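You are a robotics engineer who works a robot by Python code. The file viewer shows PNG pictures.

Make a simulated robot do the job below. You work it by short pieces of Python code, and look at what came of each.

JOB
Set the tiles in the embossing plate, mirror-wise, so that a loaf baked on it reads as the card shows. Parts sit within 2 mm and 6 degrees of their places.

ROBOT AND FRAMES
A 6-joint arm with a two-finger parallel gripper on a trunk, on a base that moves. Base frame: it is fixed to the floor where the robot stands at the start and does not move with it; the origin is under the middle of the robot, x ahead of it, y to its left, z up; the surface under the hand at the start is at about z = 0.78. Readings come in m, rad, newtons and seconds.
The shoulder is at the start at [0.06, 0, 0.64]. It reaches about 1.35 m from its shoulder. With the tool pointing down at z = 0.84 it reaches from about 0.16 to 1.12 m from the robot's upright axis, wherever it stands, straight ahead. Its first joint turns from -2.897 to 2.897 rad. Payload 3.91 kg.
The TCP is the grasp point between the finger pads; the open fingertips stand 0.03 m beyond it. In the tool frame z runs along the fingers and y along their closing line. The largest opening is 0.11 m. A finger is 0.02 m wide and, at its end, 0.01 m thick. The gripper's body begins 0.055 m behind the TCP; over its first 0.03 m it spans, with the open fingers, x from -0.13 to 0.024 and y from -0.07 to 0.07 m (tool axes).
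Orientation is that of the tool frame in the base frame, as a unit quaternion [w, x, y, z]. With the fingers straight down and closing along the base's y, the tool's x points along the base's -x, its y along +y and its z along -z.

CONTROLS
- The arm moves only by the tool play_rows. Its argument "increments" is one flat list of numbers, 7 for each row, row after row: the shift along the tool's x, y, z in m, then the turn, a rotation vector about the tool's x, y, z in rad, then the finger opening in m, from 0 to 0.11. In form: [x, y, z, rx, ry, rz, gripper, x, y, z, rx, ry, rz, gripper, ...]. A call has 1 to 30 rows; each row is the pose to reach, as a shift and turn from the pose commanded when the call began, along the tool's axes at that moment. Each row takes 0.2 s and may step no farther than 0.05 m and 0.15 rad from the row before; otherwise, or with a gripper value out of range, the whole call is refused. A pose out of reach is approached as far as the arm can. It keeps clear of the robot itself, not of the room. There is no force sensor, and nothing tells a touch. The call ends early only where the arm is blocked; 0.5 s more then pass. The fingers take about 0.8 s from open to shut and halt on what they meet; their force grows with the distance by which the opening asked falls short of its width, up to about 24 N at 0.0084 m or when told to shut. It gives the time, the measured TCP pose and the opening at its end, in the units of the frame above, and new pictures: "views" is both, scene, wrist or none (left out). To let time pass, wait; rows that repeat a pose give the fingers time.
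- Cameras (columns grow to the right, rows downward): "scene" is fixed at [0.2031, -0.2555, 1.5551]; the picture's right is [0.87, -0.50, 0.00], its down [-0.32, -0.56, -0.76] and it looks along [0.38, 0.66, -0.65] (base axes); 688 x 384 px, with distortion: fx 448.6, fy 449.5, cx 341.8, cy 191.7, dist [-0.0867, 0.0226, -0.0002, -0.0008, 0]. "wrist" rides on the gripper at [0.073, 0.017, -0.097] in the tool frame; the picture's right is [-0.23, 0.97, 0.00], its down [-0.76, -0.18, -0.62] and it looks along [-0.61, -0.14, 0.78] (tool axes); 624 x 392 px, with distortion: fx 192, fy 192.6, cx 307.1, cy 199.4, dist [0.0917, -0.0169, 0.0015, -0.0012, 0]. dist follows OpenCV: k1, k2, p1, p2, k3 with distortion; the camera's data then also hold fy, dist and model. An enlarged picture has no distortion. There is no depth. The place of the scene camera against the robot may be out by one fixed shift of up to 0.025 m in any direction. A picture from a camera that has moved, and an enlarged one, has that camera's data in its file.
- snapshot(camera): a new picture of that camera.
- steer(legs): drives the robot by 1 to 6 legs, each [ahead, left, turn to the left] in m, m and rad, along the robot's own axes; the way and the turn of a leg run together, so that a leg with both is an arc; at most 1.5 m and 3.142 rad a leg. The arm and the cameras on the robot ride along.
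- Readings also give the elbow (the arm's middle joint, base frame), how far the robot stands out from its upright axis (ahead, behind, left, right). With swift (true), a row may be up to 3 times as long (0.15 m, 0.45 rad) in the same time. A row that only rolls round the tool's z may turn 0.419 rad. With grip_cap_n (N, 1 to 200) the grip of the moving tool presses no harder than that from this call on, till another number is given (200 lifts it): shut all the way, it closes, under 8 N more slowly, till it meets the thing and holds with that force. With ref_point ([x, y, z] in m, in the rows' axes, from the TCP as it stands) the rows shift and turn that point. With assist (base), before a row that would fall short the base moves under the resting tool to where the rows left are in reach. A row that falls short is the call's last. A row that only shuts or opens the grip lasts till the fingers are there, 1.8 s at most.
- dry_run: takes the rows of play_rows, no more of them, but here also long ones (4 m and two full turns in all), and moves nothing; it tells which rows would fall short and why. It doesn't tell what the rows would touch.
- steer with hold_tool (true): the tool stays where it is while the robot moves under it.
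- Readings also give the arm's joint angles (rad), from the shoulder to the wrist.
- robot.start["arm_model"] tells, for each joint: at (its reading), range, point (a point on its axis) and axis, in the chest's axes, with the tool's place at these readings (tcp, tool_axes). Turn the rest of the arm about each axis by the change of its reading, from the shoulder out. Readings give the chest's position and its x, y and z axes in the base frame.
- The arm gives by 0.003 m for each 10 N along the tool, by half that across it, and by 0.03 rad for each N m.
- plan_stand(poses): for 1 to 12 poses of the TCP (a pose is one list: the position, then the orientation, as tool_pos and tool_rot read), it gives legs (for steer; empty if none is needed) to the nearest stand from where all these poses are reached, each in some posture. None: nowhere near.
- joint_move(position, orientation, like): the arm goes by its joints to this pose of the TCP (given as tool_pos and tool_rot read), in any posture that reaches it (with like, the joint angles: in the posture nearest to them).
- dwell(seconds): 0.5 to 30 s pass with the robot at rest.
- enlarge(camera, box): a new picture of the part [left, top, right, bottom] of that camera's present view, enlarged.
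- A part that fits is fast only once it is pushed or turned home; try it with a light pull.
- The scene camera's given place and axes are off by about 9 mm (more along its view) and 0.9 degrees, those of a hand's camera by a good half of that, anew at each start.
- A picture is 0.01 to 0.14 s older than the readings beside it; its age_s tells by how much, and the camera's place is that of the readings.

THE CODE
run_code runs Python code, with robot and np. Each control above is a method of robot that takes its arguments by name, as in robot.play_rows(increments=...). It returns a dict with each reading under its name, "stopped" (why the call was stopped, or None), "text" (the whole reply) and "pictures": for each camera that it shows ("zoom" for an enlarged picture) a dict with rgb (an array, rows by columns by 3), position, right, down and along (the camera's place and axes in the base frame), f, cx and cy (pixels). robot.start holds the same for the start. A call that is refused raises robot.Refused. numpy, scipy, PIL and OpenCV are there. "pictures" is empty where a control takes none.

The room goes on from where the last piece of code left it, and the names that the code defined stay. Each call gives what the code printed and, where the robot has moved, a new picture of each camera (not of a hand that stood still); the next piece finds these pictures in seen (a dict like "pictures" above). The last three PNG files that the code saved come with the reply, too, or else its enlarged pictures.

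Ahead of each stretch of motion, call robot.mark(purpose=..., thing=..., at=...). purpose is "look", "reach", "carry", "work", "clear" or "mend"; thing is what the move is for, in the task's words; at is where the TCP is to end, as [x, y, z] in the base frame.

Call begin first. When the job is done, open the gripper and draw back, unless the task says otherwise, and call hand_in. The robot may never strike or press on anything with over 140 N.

Request:
begin()

```text
The code runs in /workdir/runs/start0.
clock: 0.0
tool_pos: [0.4423, 0.3457, 1.0414]
tool_rot: [0.0, 0.0, 1.0, 0.001]
width: 0.11
joint angles: [-0.733, -0.138, 0.0, 1.766, 0.0, 1.511, 0.733]
elbow: [0.0341, -0.0214, 1.236]
robot x, y, heading: [-0.0015, 0.0037, 0.003]
stands out: [0.576, 0.305, 0.415, 0.305]
chest position: [0.0609, 0.0008, 0.6387]
chest axes: [[1.0, 0.0, -0.002], [0.0, 1.0, -0.0009], [0.002, 0.0009, 1.0]]
at 0 s; pictures: scene, wrist
```

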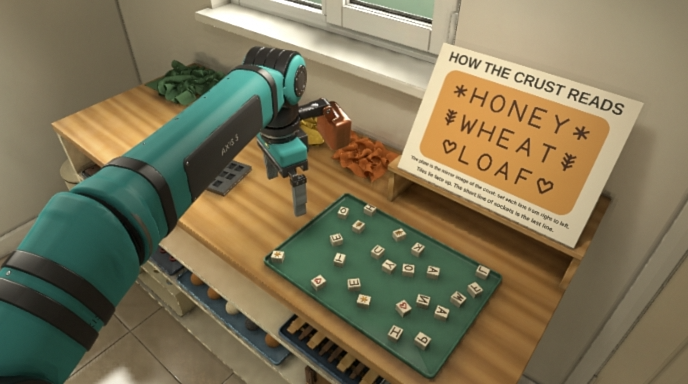

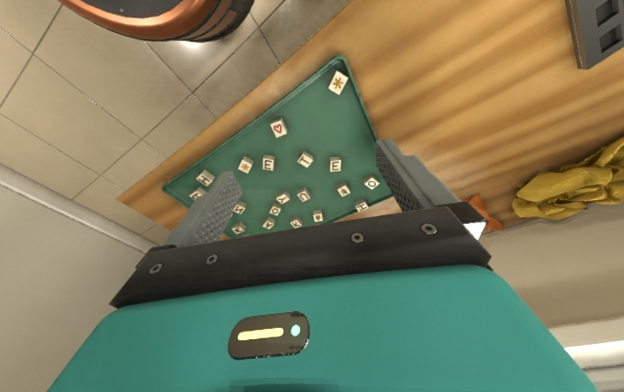

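```python
print(robot.start.keys())
for k,v in robot.start.items():
    if k!='pictures': print(k, v)
for c,p in robot.start['pictures'].items():
    print(c,{k:(v if k!='rgb' else v.shape) for k,v in p.items()})
from PIL import Image
def save(p,name,scale=1):
    im=Image.fromarray(np.asarray(p['rgb'] if isinstance(p,dict) else p).astype(np.uint8))
    if scale!=1: im=im.resize((int(im.width*scale),int(im.height*scale)),Image.LANCZOS)
    im.save(name)
r=robot.enlarge(camera='scene',box=[385,35,655,255]); zc=r['pictures']['zoom']; save(zc,'card.png')
print(r['text'])
print({k:(v if k!='rgb' else v.shape) for k,v in zc.items()})
r=robot.enlarge(camera='scene',box=[255,185,515,384]); zt=r['pictures']['zoom']; save(zt,'tray.png')
r=robot.enlarge(camera='scene',box=[160,120,300,230]); zp=r['pictures']['zoom']; save(zp,'plate.png')
```

```text
dict_keys(['stopped', 'text', 'clock', 'tool_pos', 'tool_rot', 'width', 'joint angles', 'elbow', 'robot x, y, heading', 'stands out', 'chest position', 'chest axes', 'pictures', 'arm_model'])
stopped None
text clock: 0.0
tool_pos: [0.4423, 0.3457, 1.0414]
tool_rot: [0.0, 0.0, 1.0, 0.001]
width: 0.11
joint angles: [-0.733, -0.138, 0.0, 1.766, 0.0, 1.511, 0.733]
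elbow: [0.0341, -0.0214, 1.236]
robot x, y, heading: [-0.0015, 0.0037, 0.003]
stands out: [0.576, 0.305, 0.415, 0.305]
chest position: [0.0609, 0.0008, 0.6387]
chest axes: [[1.0, 0.0, -0.002], [0.0, 1.0, -0.0009], [0.002, 0.0009, 1.0]]
clock 0.0
tool_pos [0.4423, 0.3457, 1.0414]
tool_rot [0.0, 0.0, 1.0, 0.001]
width 0.11
joint angles [-0.733, -0.138, 0.0, 1.766, 0.0, 1.511, 0.733]
elbow [0.0341, -0.0214, 1.236]
robot x, y, heading [-0.0015, 0.0037, 0.003]
stands out [0.576, 0.305, 0.415, 0.305]
chest position [0.0609, 0.0008, 0.6387]
chest axes [[1.0, 0.0, -0.002], [0.0, 1.0, -0.0009], [0.002, 0.0009, 1.0]]
arm_model {'at': [-0.73356, -0.13771, 0.0, 1.76575, 0.00052, 1.51111, 0.73339], 'range': [[-2.86234, 2.86234], [-1.46608, 2.05949], [0.0, 0.0], [0.03491, 2.56563], [-2.86234, 2.86234], [-2.00713, 2.00713], [-3.00197, 3.00197]], 'point': [[-0.001, -0.0005, -0.1494], [-0.0013, -0.0006, 0.0006], [-0.0198, -0.0171, 0.1767], [-0.0289, -0.025, 0.5941], [0.1029, 0.0938, 0.6306], [0.3789, 0.3425, 0.6101], [0.3791, 0.3427, 0.5401]], 'axis': [[0.002, 0.0009, -1.0], [-0.6695, 0.7428, -0.0006], [0.0, 0.0, 0.0], [-0.6695, 0.7428, -0.0006], [0.7417, 0.6684, -0.0551], [-0.6694, 0.7429, -0.0002], [0.0035, 0.003, -1.0]], 'slides': [False, False, False, False, False, False, False], 'tcp': [0.3796, 0.3431, 0.4051], 'tool_axes': [[-1.0, 0.0, -0.0035], [-0.0001, 1.0, 0.003], [0.0035, 0.003, -1.0]]}
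scene {'position': array([ 0.2031, -0.2555,  1.5551]), 'right': array([ 0.866 , -0.5001,  0.    ]), 'down': array([-0.324 , -0.561 , -0.7618]), 'along': array([ 0.3809,  0.6597, -0.6478]), 'f': 448.6, 'cx': 341.8, 'cy': 191.7, 'fy': 449.5, 'dist': array([-0.0867,  0.0226, -0.0002, -0.0008,  0.    ]), 'model': 'radial', 'age_s': 0.037, 'rgb': (384, 688, 3)}
wrist {'position': array([0.3706, 0.3626, 1.1379]), 'right': array([0.2276, 0.9738, 0.0023]), 'down': array([ 0.7613, -0.1793,  0.6231]), 'along': array([ 0.6072, -0.14  , -0.7822]), 'f': 192.0, 'cx': 307.1, 'cy': 199.4, 'fy': 192.6, 'dist': array([ 0.0917, -0.0169,  0.0015, -0.0012,  0.    ]), 'model': 'radial', 'age_s': 0.034, 'rgb': (392, 624, 3)}
1.66 times; it has an f, cx and cy of its own
{'position': array([ 0.2031, -0.2555,  1.5551]), 'right': array([ 0.866 , -0.5001,  0.    ]), 'down': array([-0.324 , -0.561 , -0.7618]), 'along': array([ 0.3809,  0.6597, -0.6478]), 'f': 744.2, 'cx': 75.2, 'cy': 272.6, 'age_s': 0.037, 'rgb': (382, 688, 3)}
at 0 s; pictures: card.png, tray.png, plate.png
```

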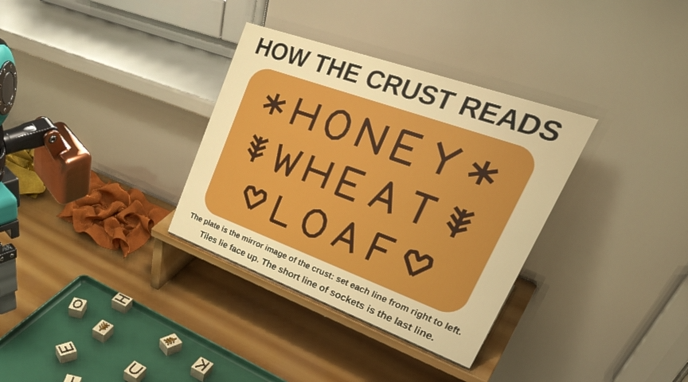

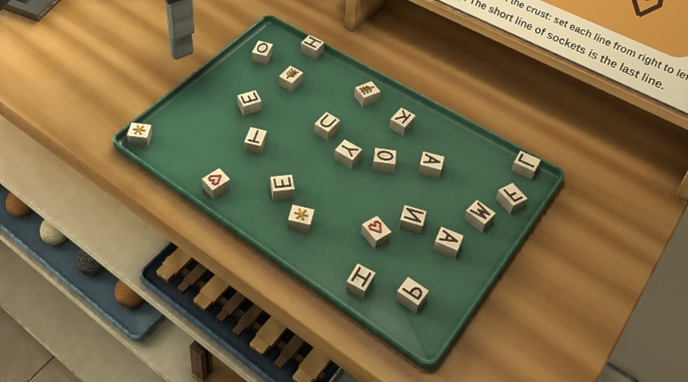

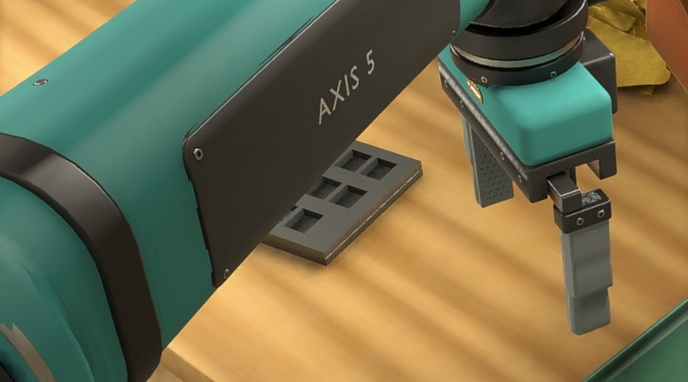

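```python
import cv2
from scipy.spatial.transform import Rotation as Rot
def camR(p): return np.stack([p['right'],p['down'],p['along']],1).astype(float)
def Kof(p): return np.array([[p['f'],0,p['cx']],[0,p.get('fy',p['f']),p['cy']],[0,0,1.]])
def dof(p): return np.array(p.get('dist',np.zeros(5)),float)
def proj(p,X):
    X=np.atleast_2d(np.asarray(X,float))
    c=(X-np.array(p['position']))@camR(p)
    x=c[:,0]/c[:,2]; y=c[:,1]/c[:,2]
    k1,k2,p1,p2,k3=dof(p); r2=x*x+y*y
    rad=1+k1*r2+k2*r2*r2+k3*r2**3
    xd=x*rad+2*p1*x*y+p2*(r2+2*x*x); yd=y*rad+p1*(r2+2*y*y)+2*p2*x*y
    K=Kof(p)
    out=np.stack([K[0,0]*xd+K[0,2],K[1,1]*yd+K[1,2]],1)
    out[(c[:,2]<=0)|((r2>5)&(abs(k1)>0))]=-1e4
    return out
def ray(p,uv):
    uv=np.atleast_2d(np.asarray(uv,float))
    n=cv2.undistortPointsIter(uv.reshape(-1,1,2),Kof(p),dof(p),None,None,(3,50,1e-9)).reshape(-1,2)
    d=np.c_[n,np.ones(len(n))]@camR(p).T
    return d
def back(p,uv,z):
    d=ray(p,uv); o=np.array(p['position'])
    return o+d*((z-o[2])/d[:,2])[:,None]
def ortho(p,x0,x1,y0,y1,z,res=0.0005):
    # top view: up = +x, left = +y
    xs=np.arange(x1,x0,-res); ys=np.arange(y1,y0,-res)
    X,Y=np.meshgrid(xs,ys,indexing='ij')
    uv=proj(p,np.c_[X.ravel(),Y.ravel(),np.full(X.size,z)]).reshape(X.shape+(2,)).astype(np.float32)
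    return cv2.remap(np.asarray(p['rgb']).astype(np.uint8),uv[...,0],uv[...,1],cv2.INTER_CUBIC)
S0=robot.start['pictures']['scene']; W0=robot.start['pictures']['wrist']
print(back(S0,[[345,194],[265,262],[430,379],[503,277],[226,197],[252,168]],0.79))
Z=[]
for b in ([260,190,374,254],[260,235,374,299],[330,195,444,259],[330,240,444,304],[400,245,514,309],[340,285,454,349],[390,280,504,344],[350,315,464,379]):
    Z.append(robot.enlarge(camera='scene',box=b)['pictures']['zoom'])
    print(Z[-1]['f'],Z[-1]['rgb'].shape)
def mosaic(ps,x0,x1,y0,y1,z,res):
    acc=0;w=0
    xs=np.arange(x1,x0,-res); ys=np.arange(y1,y0,-res)
    X,Y=np.meshgrid(xs,ys,indexing='ij')
    for p in ps:
        uv=proj(p,np.c_[X.ravel(),Y.ravel(),np.full(X.size,z)]).reshape(X.shape+(2,)).astype(np.float32)
        h,wd=p['rgb'].shape[:2]
        m=np.clip(np.minimum(np.minimum(uv[...,0],wd-1-uv[...,0]),np.minimum(uv[...,1],h-1-uv[...,1])),0,30)*(p['f']/2000)**6
        im=cv2.remap(np.asarray(p['rgb']).astype(np.uint8),uv[...,0],uv[...,1],cv2.INTER_CUBIC).astype(float)
        acc=acc+im*m[...,None]; w=w+m
    return (acc/np.maximum(w,1e-9)[...,None]).astype(np.uint8)
m=mosaic(Z+[zt],0.36,0.80,-0.2,0.36,0.80,0.0005)
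save(m,'tray_top.png')
save(Z[0],'z0.png'); save(Z[5],'z5.png')
```

```text
[[ 0.6555866   0.51143601  0.79      ]
 [ 0.38365773  0.40000208  0.79      ]
 [ 0.53156356 -0.00244629  0.79      ]
 [ 0.81403364  0.09997189  0.79      ]
 [ 0.3805676   0.65632144  0.79      ]
 [ 0.48537188  0.73918728  0.79      ]]
2674.1 (382, 688, 3)
2652.9 (382, 688, 3)
2667.0 (382, 688, 3)
2635.4 (382, 688, 3)
2597.9 (382, 688, 3)
2591.1 (382, 688, 3)
2568.0 (382, 688, 3)
2551.7 (382, 688, 3)
at 0 s; pictures: tray_top.png, z0.png, z5.png
```

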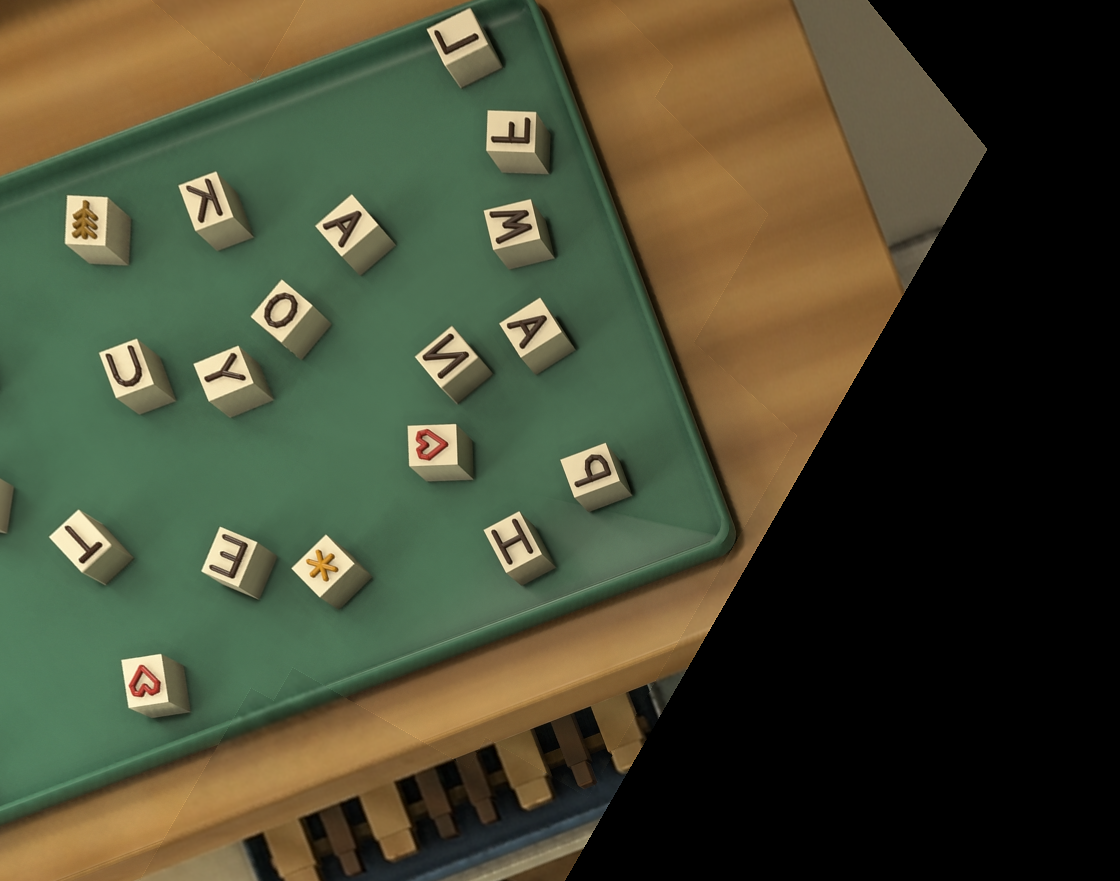

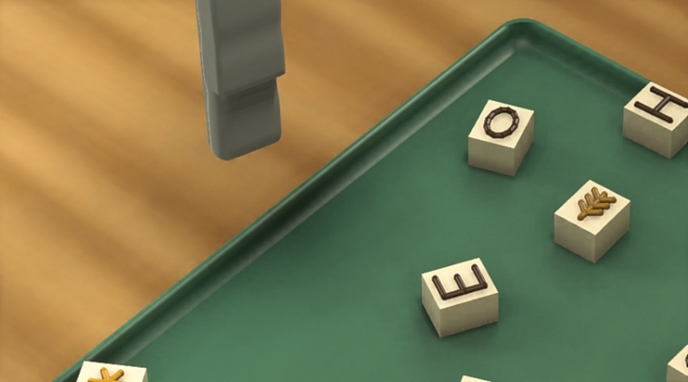

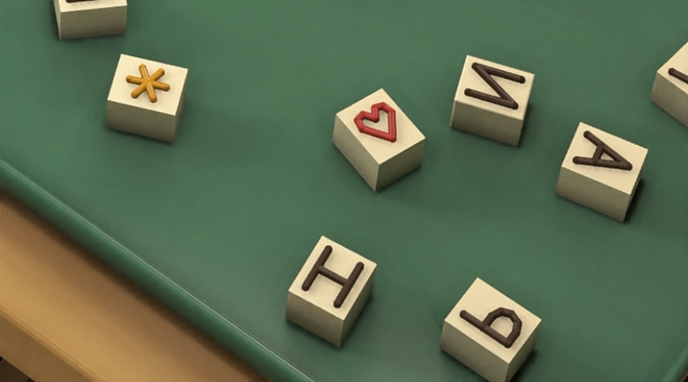

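```python
m=mosaic(Z+[zt],0.34,0.84,-0.04,0.54,0.80,0.0005)
save(m,'tray_top.png')
zw=robot.enlarge(camera='wrist',box=[520,0,624,66])['pictures']['zoom']; save(zw,'zw.png')
print({k:(v if k!='rgb' else v.shape) for k,v in zw.items()})
zp2=robot.enlarge(camera='scene',box=[170,145,284,209])['pictures']['zoom']; save(zp2,'plate.png')
```

```text
{'position': array([0.3706, 0.3626, 1.1379]), 'right': array([0.2276, 0.9738, 0.0023]), 'down': array([ 0.7613, -0.1793,  0.6231]), 'along': array([ 0.6072, -0.14  , -0.7822]), 'f': 1234.2, 'cx': -1221.8, 'cy': 1156.8, 'age_s': 0.034, 'rgb': (388, 624, 3)}
at 0 s; pictures: tray_top.png, zw.png, plate.png
```

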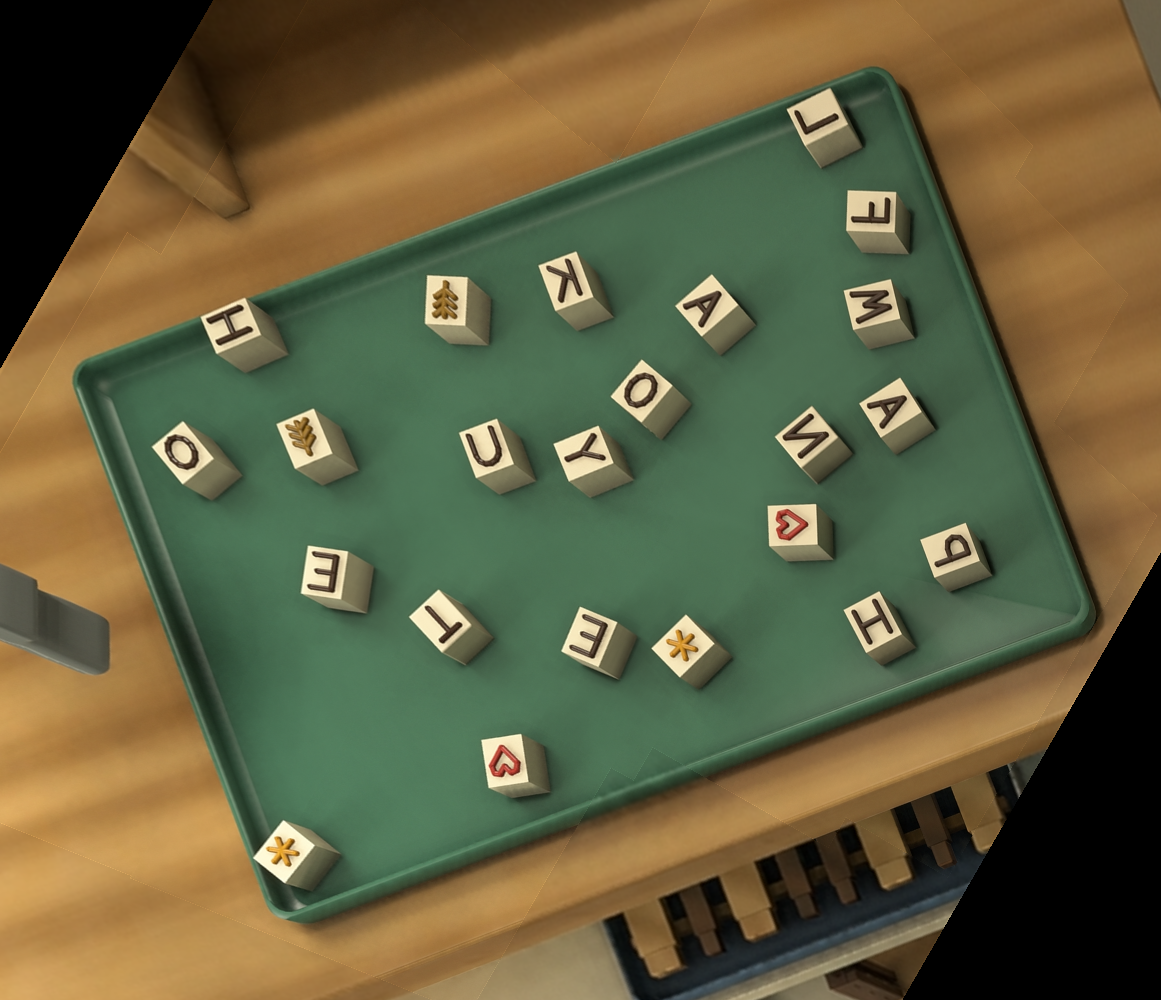

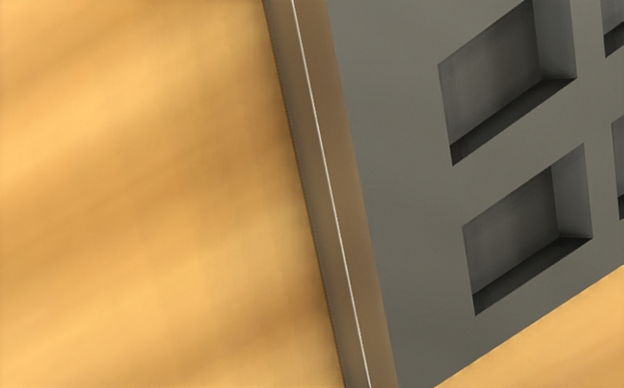

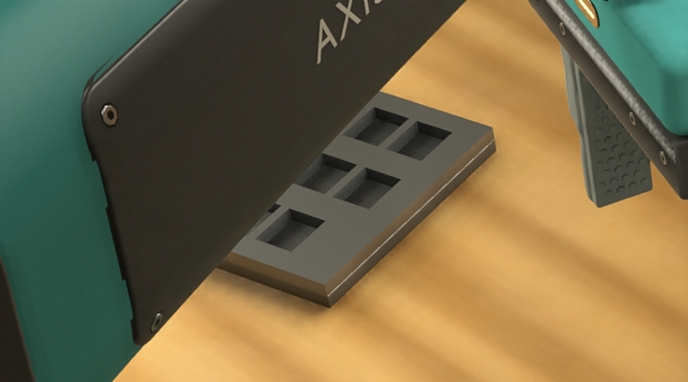

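```python
from scipy import ndimage as ndi
from scipy.optimize import least_squares
init={'L':(818,118),'F':(872,213),'W':(870,308),'A1':(886,408),'P':(948,551),'H1':(872,619),'heart1':(794,526),'N':(805,437),'A2':(705,305),'O1':(641,390),'K':(565,281),'Y':(582,455),'U':(485,447),'wheat1':(446,301),'star1':(681,645),'E1':(589,636),'T':(439,619),'heart2':(506,761),'star2':(283,851),'E2':(324,572),'wheat2':(303,437),'H2':(230,324),'O2':(181,452)}
g=m.astype(float)
mask=(g[...,0]>205)&(g[...,1]>195)&(g[...,2]>160)
mask=ndi.binary_fill_holes(ndi.binary_closing(mask,iterations=2))
lab,n=ndi.label(mask)
T0={}
for k,(c,r_) in init.items():
    sub=np.zeros_like(mask); sub[max(r_-36,0):r_+36,c-36:c+36]=1
    pts=np.argwhere(mask&sub)[:,::-1].astype(np.float32)
    (cx,cy),(a,b),ang=cv2.minAreaRect(pts)
    if a>b: d=np.radians(ang)
    else: d=np.radians(ang+90)
    yaw=np.arctan2(-np.cos(d),-np.sin(d))
    T0[k]=np.array([0.84-cy*0.0005,0.54-cx*0.0005,yaw])
    print(k,T0[k].round(4),round(np.degrees(yaw)),round(max(a,b)/2,1),round(min(a,b)/2,1))
def patch(ps,x,y,yaw,z,half=0.02,res=0.0002):
    s=np.arange(half,-half,-res); A,B=np.meshgrid(s,s,indexing='ij')
    X=x+A*np.cos(yaw)-B*np.sin(yaw); Y=y+A*np.sin(yaw)+B*np.cos(yaw)
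    best=None
    for p in ps:
        uv=proj(p,[[x,y,z]])[0]; h,w=p['rgb'].shape[:2]
        sc=min(uv[0],w-uv[0],uv[1],h-uv[1])
        if best is None or sc>best[0]: best=(sc,p)
    p=best[1]
    uv=proj(p,np.c_[X.ravel(),Y.ravel(),np.full(X.size,z)]).reshape(X.shape+(2,)).astype(np.float32)
    return cv2.remap(np.asarray(p['rgb']).astype(np.uint8),uv[...,0],uv[...,1],cv2.INTER_CUBIC)
def sheet(ims,names,nc=6):
    h,w=ims[0].shape[:2]; nr=-(-len(ims)//nc)
    out=np.zeros((nr*h,nc*w,3),np.uint8)
    for i,(im,nm) in enumerate(zip(ims,names)):
        im=np.ascontiguousarray(im); cv2.putText(im,nm,(3,14),0,0.5,(255,255,0),1)
        out[i//nc*h:i//nc*h+h,i%nc*w:i%nc*w+w]=im[:h,:w]
    return out
save(sheet([patch(Z,*T0[k],0.80) for k in T0],list(T0)),'sheet.png')
```

```text
L [0.7817 0.1319 2.0465] 117 23.5 20.1
F [ 0.7345  0.1047 -1.6002] -92 23.8 19.8
W [0.6879 0.1043 1.8086] 104 23.9 19.8
A1 [0.6364 0.095  2.1354] 122 23.9 19.8
P [0.5651 0.0653 1.9296] 111 23.9 19.8
H1 [ 0.5292  0.1039 -2.6571] -152 23.9 19.8
heart1 [0.5776 0.1439 1.6092] 92 24.0 19.9
N [0.6217 0.1372 2.2627] 130 23.6 19.7
A2 [0.6875 0.1869 2.2849] 131 24.0 19.9
O1 [0.6447 0.2195 2.4393] 140 24.0 19.9
K [ 0.6996  0.2574 -2.7828] -159 23.9 19.9
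Y [0.6135 0.2485 1.9591] 112 23.9 20.0
U [ 0.616   0.297  -2.7828] -159 23.9 19.9
wheat1 [0.6899 0.3171 3.0916] 177 23.9 19.9
star1 [0.5172 0.1988 2.3562] 135 24.0 19.8
E1 [0.5218 0.2456 2.7445] 157 24.0 19.9
T [ 0.5298  0.3201 -2.3919] -137 23.9 20.0
heart2 [ 0.4597  0.2877 -2.9889] -171 24.2 20.0
star2 [0.4144 0.3982 2.4669] 141 24.1 20.0
E2 [0.554  0.378  2.9956] 172 24.0 20.0
wheat2 [ 0.6208  0.388  -2.7468] -157 24.0 20.0
H2 [0.6773 0.4249 1.989 ] 114 24.0 19.7
O2 [ 0.6138  0.4488 -2.4527] -141 23.9 20.0
at 0 s; pictures: sheet.png
```

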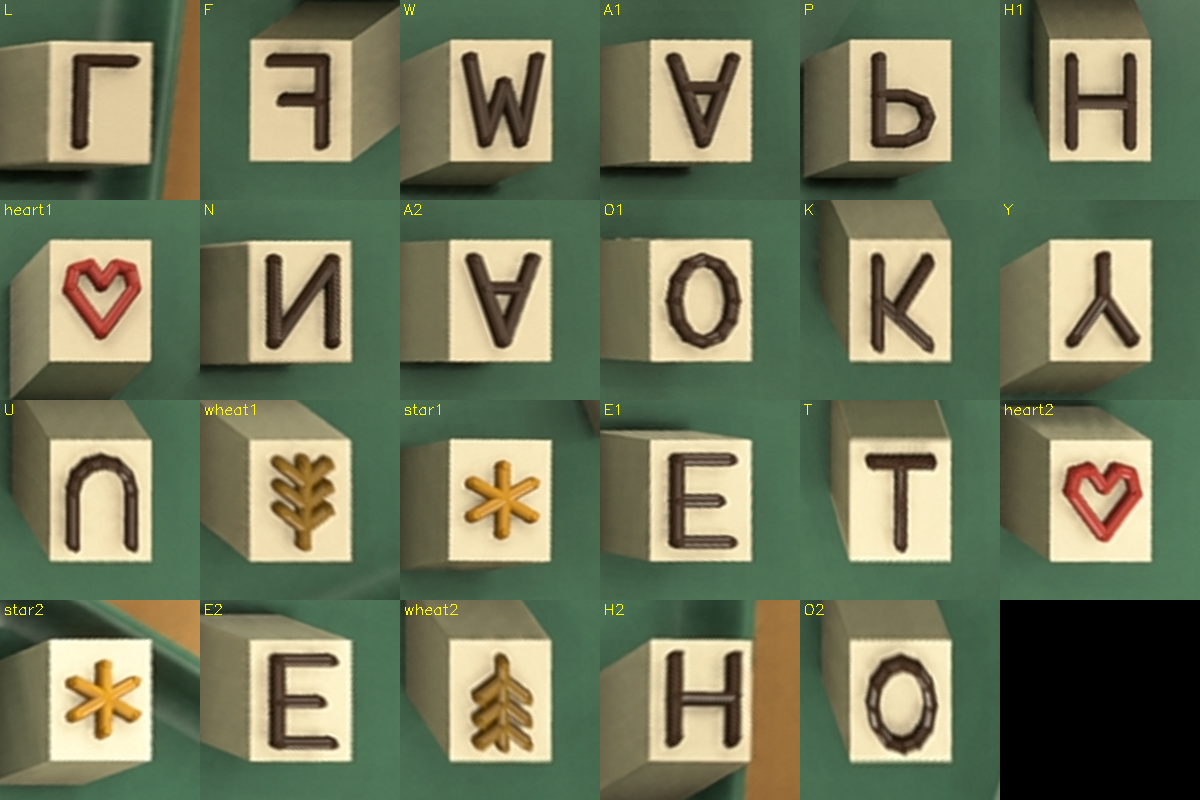

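```python
for k in ['L','A1','A2','Y','E1','E2','wheat2','P','K','U']:
    T0[k][2]+=np.pi
for k in T0: T0[k][2]=(T0[k][2]+np.pi)%(2*np.pi)-np.pi
a=robot.enlarge(camera='scene',box=[410,65,610,205])['pictures']['zoom']
b=robot.enlarge(camera='scene',box=[400,145,580,250])['pictures']['zoom']
save(np.vstack([a['rgb'],b['rgb']]),'card.png')
WZ0=[robot.enlarge(camera='wrist',box=bx)['pictures']['zoom'] for bx in ([265,55,385,140],[230,115,350,195],[290,140,394,215],[230,170,334,240],[160,150,264,220])]
save(mosaic(WZ0,0.34,0.84,-0.04,0.54,0.80,0.0005),'wtop.png')
```

```text
at 0 s; pictures: card.png, wtop.png
```

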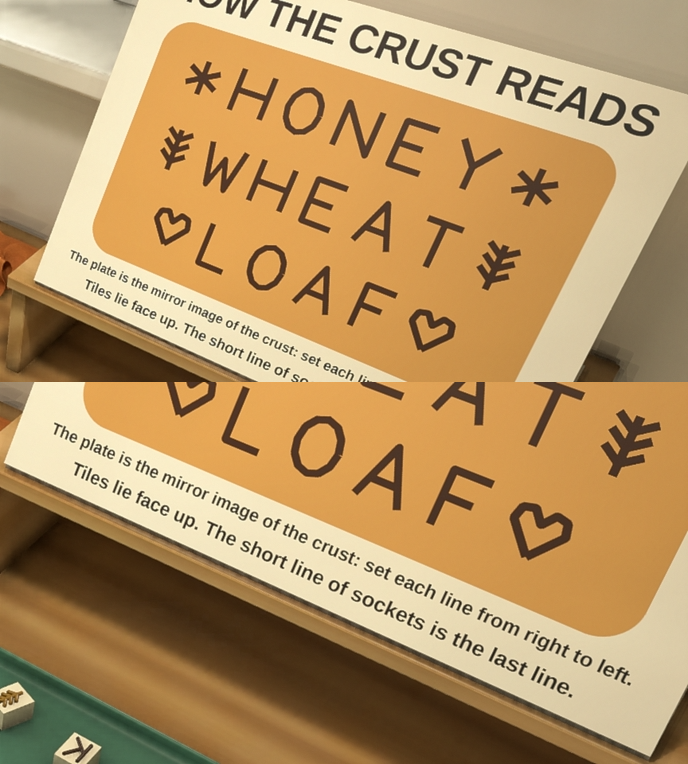

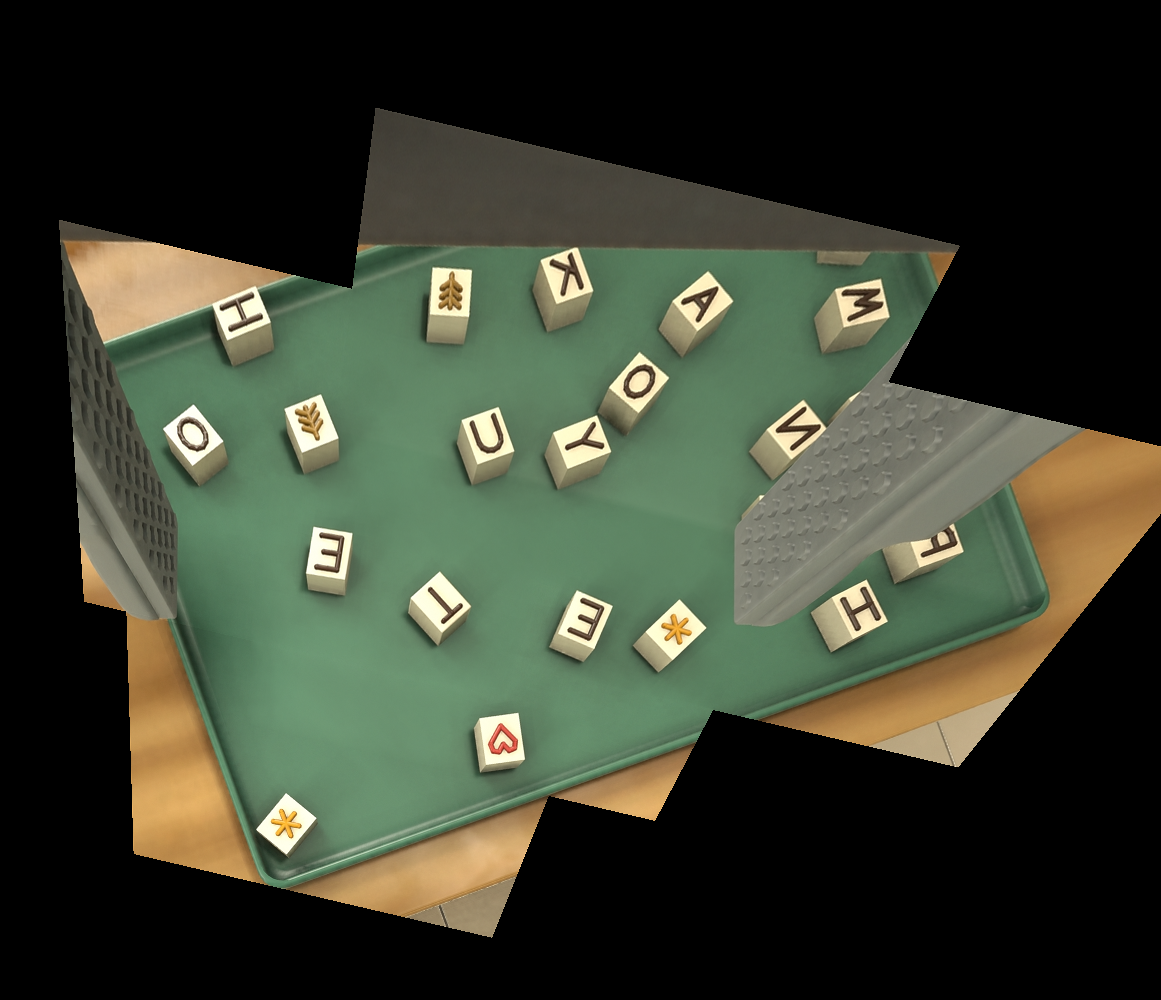

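```python
lib=r'''
import numpy as np, cv2
from scipy import ndimage as ndi
def Rz(a): return np.array([[np.cos(a),-np.sin(a),0],[np.sin(a),np.cos(a),0],[0,0,1.]])
def orthon(R):
    u,s,vt=np.linalg.svd(R); return u@vt
def withpose(p,o,R):
    q=dict(p); q['position']=np.array(o); q['right'],q['down'],q['along']=R[:,0],R[:,1],R[:,2]; return q
def corr(o,R,c):
    # correction given in the camera's own axes
    return o+R@c[:3], R@Rot.from_rotvec(c[3:6]).as_matrix()
def pose_of(p): return np.array(p['position'],float), orthon(camR(p))
def fixed(p,c):
    return withpose(p,*corr(*pose_of(p),c))
def fimg(p):
    if '_f' not in p: p['_f']=cv2.GaussianBlur(np.asarray(p['rgb']).astype(np.float32),(0,0),0.7)
    return p['_f']
def find_edge(p,A,B,rng=5,n=9,t0=0.12,t1=0.88,pol=0,inside=None,minc=4,tw=2):
    """sub-pixel edge points near the projected segment; returns normalized coords"""
    t=np.linspace(t0,t1,n); P=A+(B-A)*t[:,None]
    uv=proj(p,P); e=proj(p,np.array([A,B])); d=e[1]-e[0]; L=np.linalg.norm(d)
    if L<6 or (uv<-5000).any(): return np.zeros((0,2))
    d/=L; nn=np.array([-d[1],d[0]])
    if inside is not None and (proj(p,inside)[0]-e[0])@nn<0: nn=-nn
    h,w=p['rgb'].shape[:2]; im=fimg(p)
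    s=np.arange(-rng-1,rng+1.01,0.25); tt=np.arange(-tw,tw+1)
    G=uv[:,None,None,:]+s[None,:,None,None]*nn+tt[None,None,:,None]*d
    ok=(G[...,0].min((1,2))>1)&(G[...,0].max((1,2))<w-2)&(G[...,1].min((1,2))>1)&(G[...,1].max((1,2))<h-2)
    if not ok.any(): return np.zeros((0,2))
    Gf=G.reshape(n*len(s),len(tt),2).astype(np.float32)
    pr=cv2.remap(im,Gf[...,0],Gf[...,1],cv2.INTER_CUBIC).mean(1).reshape(n,len(s),3)
    gr=ndi.gaussian_filter1d(pr,2.0,axis=1,order=1)*4
    mag=np.linalg.norm(gr,axis=2)/1.732 if pol==0 else pol*gr.mean(2)
    out=[]
    for i in range(n):
        if not ok[i]: continue
        mm=mag[i]*np.exp(-0.5*(s/(1.5*rng))**2)
        j=4+np.argmax(mm[4:-4])
        while 4<j<len(s)-5 and mag[i,j+1]>mag[i,j]: j+=1
        while 4<j<len(s)-5 and mag[i,j-1]>mag[i,j]: j-=1
        if j<=4 or j>=len(s)-5 or mag[i,j]<minc: continue
        a,b,c=mag[i,j-1:j+2]; off=0.5*(a-c)/(a-2*b+c-1e-9)
        out.append(uv[i]+(s[j]+0.25*off)*nn)
    if not out: return np.zeros((0,2))
    out=np.array(out)
    return np.c_[(out[:,0]-p['cx'])/p['f'],(out[:,1]-p['cy'])/p['f']]
SG=np.array([[1,1],[1,-1],[-1,-1],[-1,1]],float)
def box_edges(Rm,c,dims,o,sides=True):
    """visible edges of a tile (c = centre of top face) as unit coords (a,b,k); k=0 top, -1 bottom"""
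    ol=(o-c)@Rm; E=[]; vis=[]
    for i in range(4):
        a,b=SG[i],SG[(i+1)%4]; mid=(a+b)/2
        E.append((np.r_[a,0],np.r_[b,0],'top'))
        dist=ol[:2]@mid-abs(mid)@dims[:2]/2
        vis.append(dist/np.linalg.norm(ol))
    if sides:
        for i in range(4):
            a,b=SG[i],SG[(i+1)%4]
            if vis[i]>0.15: E.append((np.r_[a,-1],np.r_[b,-1],'bot'))
            if (vis[i]>0.15 and vis[i-1]<-0.03) or (vis[i-1]>0.15 and vis[i]<-0.03): E.append((np.r_[a,0],np.r_[a,-1],'vert'))
    return E
def upt(Rm,c,dims,u): return c+(np.asarray(u)*np.array([dims[0]/2,dims[1]/2,dims[2]]))@Rm.T
def line_res(o,R,A,B,xy):
    a=(A-o)@R; b=(B-o)@R; l=np.cross(a,b)
    return (l[...,0]*xy[:,0]+l[...,1]*xy[:,1]+l[...,2])/np.hypot(l[...,0],l[...,1])
def best_pic(ps,X,marg=0):
    best=None
    for p in ps:
        uv=proj(p,X)[0]; h,w=p['rgb'].shape[:2]
        sc=min(uv[0],w-uv[0],uv[1],h-uv[1])
        if sc>marg and (best is None or sc>best[0]): best=(sc,p)
    return None if best is None else best[1]
def measure_tile(p,Rm,c,dims,rng=4,sides=True):
    obs=[]
    for ua,ub,kind in box_edges(Rm,c,dims,np.array(p['position']),sides):
        xy=find_edge(p,upt(Rm,c,dims,ua),upt(Rm,c,dims,ub),rng=rng,pol=1,inside=upt(Rm,c,dims,[0,0,0 if kind=='top' else -0.5]),n=9 if kind=='top' else 5)
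        for q in xy: obs.append(np.r_[ua,ub,q])
    return np.array(obs).reshape(-1,8)
def fit_tile(p,x,z,dims,rngs=(10,5,3),sides=False):
    x=np.array(x,float); o,R=pose_of(p)
    for rng in rngs:
        ob=measure_tile(p,Rz(x[2]),np.r_[x[:2],z],dims,rng,sides)
        if len(ob)<12: return x,ob,9
        f=lambda v: p['f']*line_res(o,R,upt(Rz(v[2]),np.r_[v[:2],z],dims,ob[:,:3]),upt(Rz(v[2]),np.r_[v[:2],z],dims,ob[:,3:6]),ob[:,6:])
        s=least_squares(f,x,loss='cauchy',f_scale=max(0.5,rng/5),x_scale=[1e-3,1e-3,0.05]); x=s.x
    return x,ob,np.median(abs(s.fun))
def draw(p,segs,col=(255,0,0),im=None,sc=2):
    if im is None: im=cv2.resize(np.asarray(p['rgb']).astype(np.uint8),None,fx=sc,fy=sc,interpolation=cv2.INTER_CUBIC)
    for A,B in segs:
        e=(proj(p,np.array([A,B]))+0.5)*sc-0.5
        if abs(e).max()<8000: cv2.line(im,tuple((e[0]*16).astype(int).tolist()),tuple((e[1]*16).astype(int).tolist()),col,1,cv2.LINE_AA,4)
    return im
def tile_segs(p,Rm,c,dims):
    return [(upt(Rm,c,dims,a),upt(Rm,c,dims,b)) for a,b,k in box_edges(Rm,c,dims,np.array(p['position']))]
'''
exec(lib)
dims=np.array([0.024,0.020,0.018])
TS={}
for k in T0:
    p=best_pic(Z,np.r_[T0[k][:2],0.8])
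    x,ob,e=fit_tile(p,T0[k],0.8,dims,rngs=(5,3))
    TS[k]=x; print(k,x.round(4),len(ob),round(e,2))
segs=[]
for k in TS: segs+=tile_segs(Z[5],Rz(TS[k][2]),np.r_[TS[k][:2],0.8],dims)
save(draw(Z[5],segs),'d1.png')
# wrist initial guesses
wi={'star2':(287,822),'heart2':(503,738),'E2':(331,551),'T':(443,601),'E1':(586,619),'star1':(677,629),'O2':(192,435),'wheat2':(310,421),'H2':(240,311),'wheat1':(451,291),'U':(486,435),'Y':(583,442),'O1':(640,381),'A2':(705,299),'W':(863,305),'H1':(861,607)}
TW={}
for k,(c,r_) in wi.items():
    x0=np.array([0.84-r_*0.0005,0.54-c*0.0005,TS[k][2]])
    p=best_pic(WZ0,np.r_[x0[:2],0.8])
    x,ob,e=fit_tile(p,x0,0.8,dims,rngs=(6,4,3)); TW[k]=x
    print(k,(x-TS[k]).round(4),len(ob),round(e,2))
segs=[]
for k in TW: segs+=tile_segs(WZ0[1],Rz(TW[k][2]),np.r_[TW[k][:2],0.8],dims)
save(draw(WZ0[1],segs),'d2.png')
```

```text
L [ 0.7818  0.1315 -1.1145] 36 0.39
F [ 0.7345  0.1046 -1.6064] 36 0.33
W [0.688  0.1042 1.8089] 36 0.35
A1 [ 0.6365  0.095  -1.0074] 36 0.37
P [ 0.5651  0.0653 -1.2121] 36 0.36
H1 [ 0.5291  0.1038 -2.6575] 36 0.39
heart1 [0.5776 0.1439 1.6066] 36 0.34
N [0.6218 0.137  2.267 ] 36 0.44
A2 [ 0.6875  0.1868 -0.8561] 36 0.35
O1 [0.6447 0.2195 2.4437] 36 0.36
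K [0.6996 0.2573 0.3577] 36 0.34
Y [ 0.6135  0.2485 -1.1822] 36 0.32
U [0.616  0.2971 0.3576] 36 0.29
wheat1 [0.69   0.3171 3.0939] 36 0.31
star1 [0.5172 0.1987 2.3478] 36 0.36
E1 [ 0.5218  0.2457 -0.3961] 36 0.31
T [ 0.5297  0.32   -2.3941] 36 0.4
heart2 [ 0.4598  0.2878 -2.9908] 36 0.33
star2 [0.4143 0.3982 2.4667] 36 0.33
E2 [ 0.554   0.3781 -0.1462] 36 0.3
wheat2 [0.6208 0.388  0.3951] 36 0.32
H2 [0.6773 0.4249 1.9816] 36 0.3
O2 [ 0.6138  0.4489 -2.4505] 36 0.29
star2 [ 0.014  -0.0012 -0.0145] 36 0.44
heart2 [ 0.0111  0.0014 -0.0108] 36 0.35
E2 [ 0.0097 -0.0025 -0.0156] 36 0.37
T [ 0.0094 -0.0002 -0.0118] 36 0.32
E1 [ 0.0086  0.0019 -0.0153] 36 0.43
star1 [ 0.0083  0.0035 -0.0134] 36 0.49
O2 [ 0.0089 -0.0052 -0.014 ] 36 0.28
wheat2 [ 0.0077 -0.0035 -0.0121] 36 0.31
H2 [ 0.0064 -0.0053 -0.0166] 36 0.26
wheat1 [ 0.0042 -0.0022 -0.0152] 36 0.31
U [ 0.0065 -0.0009 -0.0135] 36 0.41
Y [ 0.0057  0.0006 -0.0164] 36 0.4
O1 [ 0.0042  0.0012 -0.0152] 36 0.41
A2 [ 0.0022  0.002  -0.0177] 36 0.37
W [ 0.0006  0.0049 -0.0174] 36 0.4
H1 [ 0.0065  0.0066 -0.0145] 36 0.47
at 0 s; pictures: d1.png, d2.png
```

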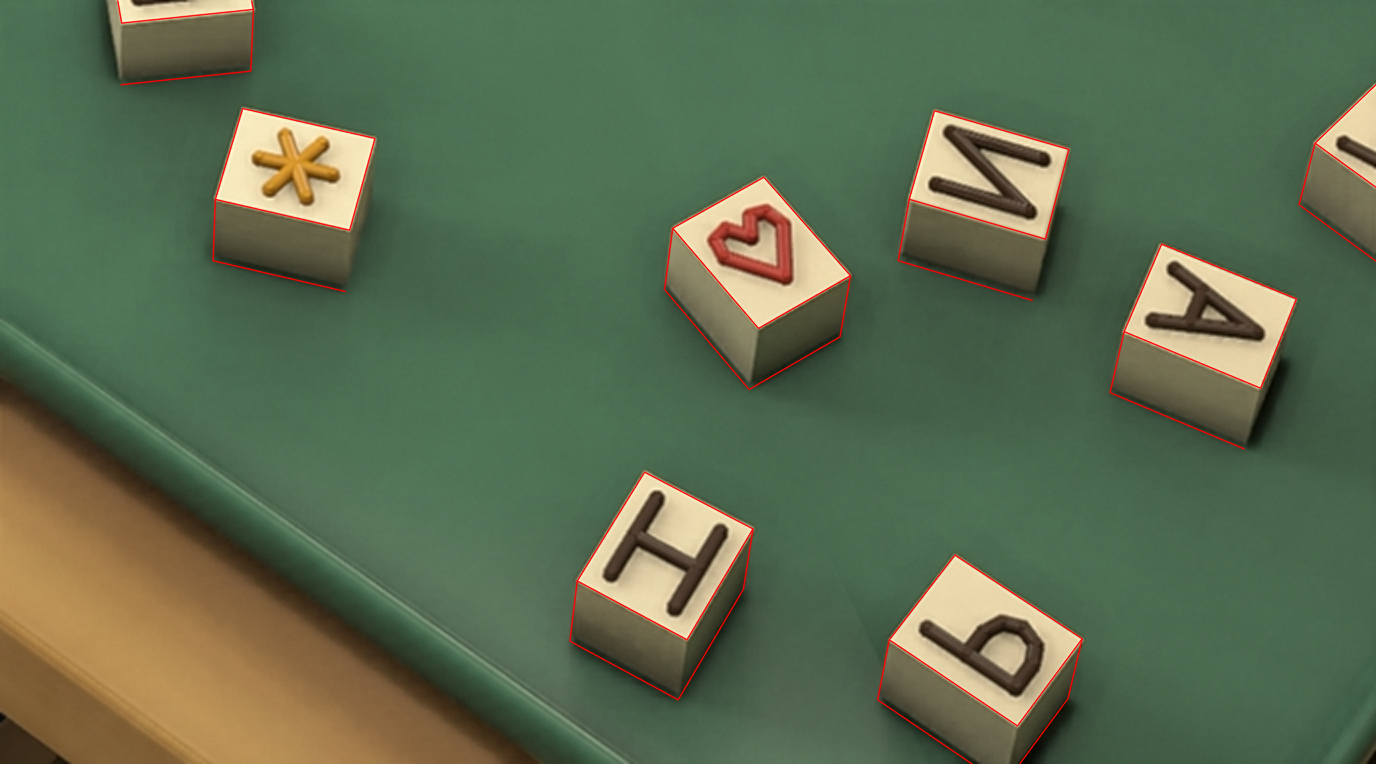

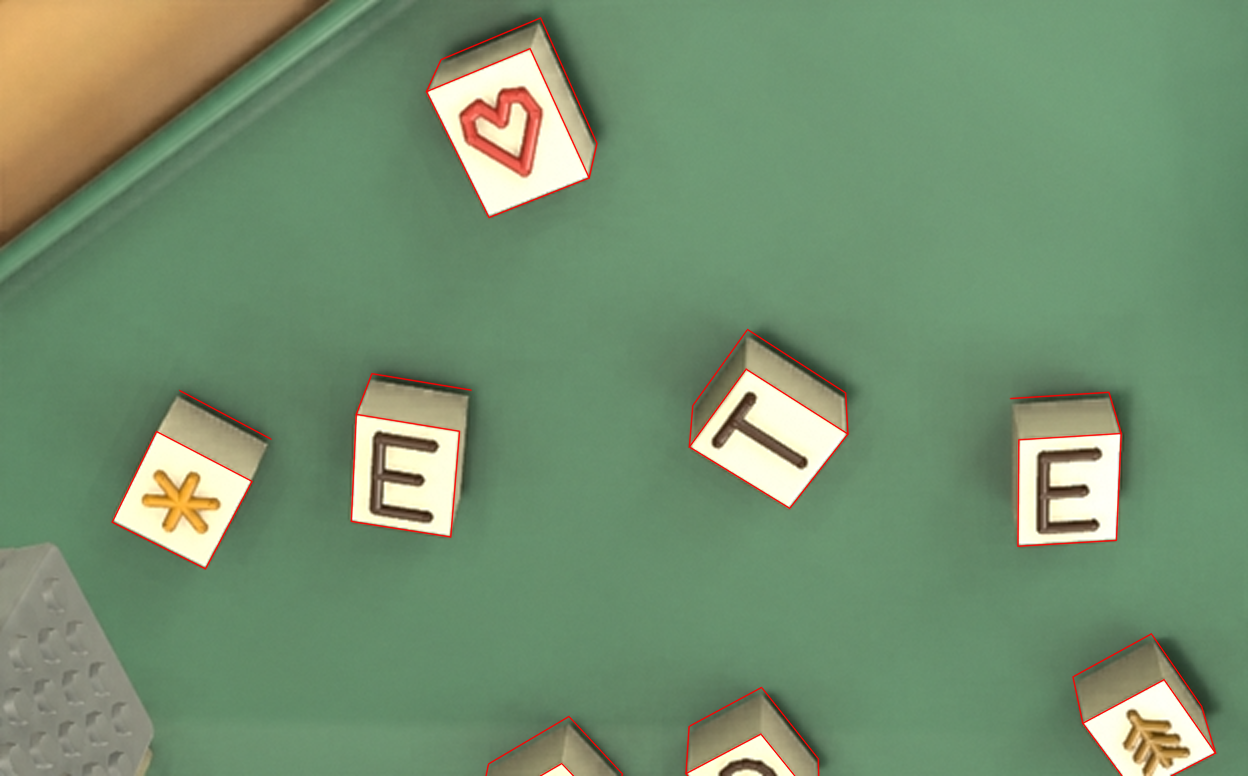

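```python
lib2=r'''
import scipy.sparse as sp
class BA:
    def __init__(s):
        s.val={}; s.prior={}; s.views={}; s.obs=[]; s.extra=[]
    def add(s,name,v,sig=None):
        s.val[name]=np.array(v,float).ravel()
        if sig is not None: s.prior[name]=(s.val[name].copy(),np.ones(len(s.val[name]))*np.array(sig,float))
    def add_view(s,name,p,cam,sig=(0.0005,)*3+(0.0015,)*3):
        s.views[name]=(cam,)+pose_of(p)
        if cam=='wrist': s.add('v_'+name,np.zeros(6),sig)
    def vpose(s,name,V=None):
        V=V or s.val; cam,o,R=s.views[name]
        if cam=='wrist': o,R=corr(o,R,V['v_'+name])
        return corr(o,R,V[cam])
    def fix(s,name,p): return withpose(p,*s.vpose(name))
    def pts(s,obj,u,V):
        if obj=='plate': return plate_pts(u,V)
        x=V['t_'+obj]; return upt(Rz(x[2]),np.r_[x[:2],V['zt'][0]],V['dims'],u)
    def deps(s,view,obj):
        cam=s.views[view][0]
        d=[cam]+(['v_'+view] if cam=='wrist' else [])
        return d+(['plate','pgeo'] if obj=='plate' else ['t_'+obj,'zt','dims'])
    def res(s,ob,V):
        view,obj,ua,ub,xy,f=ob; o,R=s.vpose(view,V)
        return f*line_res(o,R,s.pts(obj,ua,V),s.pts(obj,ub,V),xy)
    def solve(s,it=6,sig=0.5):
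        idx={}; n=0
        for k,v in s.val.items(): idx[k]=n; n+=len(v)
        for _ in range(it):
            H=np.eye(n)*1e-3; g=np.zeros(n); allr=[]
            for ob in s.obs:
                r=s.res(ob,s.val); allr.append(r); cols=[]; J=[]
                for k in s.deps(ob[0],ob[1]):
                    for i in range(len(s.val[k])):
                        s.val[k][i]+=1e-6; J.append((s.res(ob,s.val)-r)/1e-6); s.val[k][i]-=1e-6; cols.append(idx[k]+i)
                J=np.array(J).T; c=max(1.0,2*np.median(abs(r))); w=1/(1+(r/c)**2)/sig**2/4
                H[np.ix_(cols,cols)]+=J.T@(J*w[:,None]); g[cols]+=J.T@(w*r)
            for k,(m_,sg) in s.prior.items():
                ii=np.arange(len(m_))+idx[k]; H[ii,ii]+=1/sg**2; g[ii]+=(s.val[k]-m_)/sg**2
            dx=-np.linalg.solve(H,g)
            for k in s.val: s.val[k]+=dx[idx[k]:idx[k]+len(s.val[k])]
            if abs(dx).max()<2e-6: break
        C=np.sqrt(np.diag(np.linalg.inv(H))); s.sd={k:C[idx[k]:idx[k]+len(s.val[k])] for k in s.val}
        return np.median(abs(np.concatenate(allr)))
    def add_tile_obs(s,view,obj,ob,f):
        s.obs.append((view,obj,ob[:,:3],ob[:,3:6],ob[:,6:],f))
'''
exec(lib2)
np.set_printoptions(precision=4,suppress=True,linewidth=160)
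ba=BA()
ba.add('scene',np.zeros(6),[0.02]*3+[0.016]*3); ba.add('wrist',np.zeros(6),[0.004]*3+[0.008]*3)
ba.add('zt',[0.80],0.02); ba.add('dims',dims,[0.0002,0.0002,0.002])
ba.add_view('S',S0,'scene'); ba.add_view('w0',W0,'wrist')
for k in TS:
    ba.add('t_'+k,TS[k]); p=best_pic(Z,np.r_[TS[k][:2],0.8])
    ba.add_tile_obs('S',k,measure_tile(p,Rz(TS[k][2]),np.r_[TS[k][:2],0.8],np.array([.024,.02,.017]),3,False),p['f'])
for k in TW:
    p=best_pic(WZ0,np.r_[TW[k][:2],0.8])
    ba.add_tile_obs('w0',k,measure_tile(p,Rz(TW[k][2]),np.r_[TW[k][:2],0.8],np.array([.024,.02,.0165]),3,False),p['f'])
print(ba.solve(10))
for k in ['scene','wrist','v_w0','zt','dims','t_T']: print(k,ba.val[k],ba.sd[k])
pS=ba.fix('S',zp2); pW=ba.fix('w0',zw)
zz=ba.val['zt'][0]-0.004
save(np.hstack([ortho(pS,0.34,0.54,0.6,0.78,zz,0.00025),ortho(pW,0.34,0.54,0.6,0.78,zz,0.00025)]),'d1.png')
save(ortho(ba.fix('S',S0),0.1,1.1,-0.2,1.2,0.785,0.001),'d2.png')
```

```text
0.06881427694348971
scene [ 0.0063  0.0023  0.0184 -0.0001  0.0075  0.0077] [0.0059 0.0041 0.006  0.0009 0.0055 0.0046]
wrist [-0.0004  0.0001 -0.0008 -0.0038 -0.0019 -0.0037] [0.0039 0.0039 0.0039 0.0019 0.0046 0.0056]
v_w0 [-0.      0.     -0.     -0.0001 -0.0001 -0.0001] [0.0005 0.0005 0.0005 0.0015 0.0015 0.0015]
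zt [0.7958] [0.0045]
dims [0.024 0.02  0.018] [0.0001 0.0001 0.002 ]
t_T [ 0.5426  0.3174 -2.4045] [0.0041 0.0042 0.0117]
at 0 s; pictures: d1.png, d2.png
```

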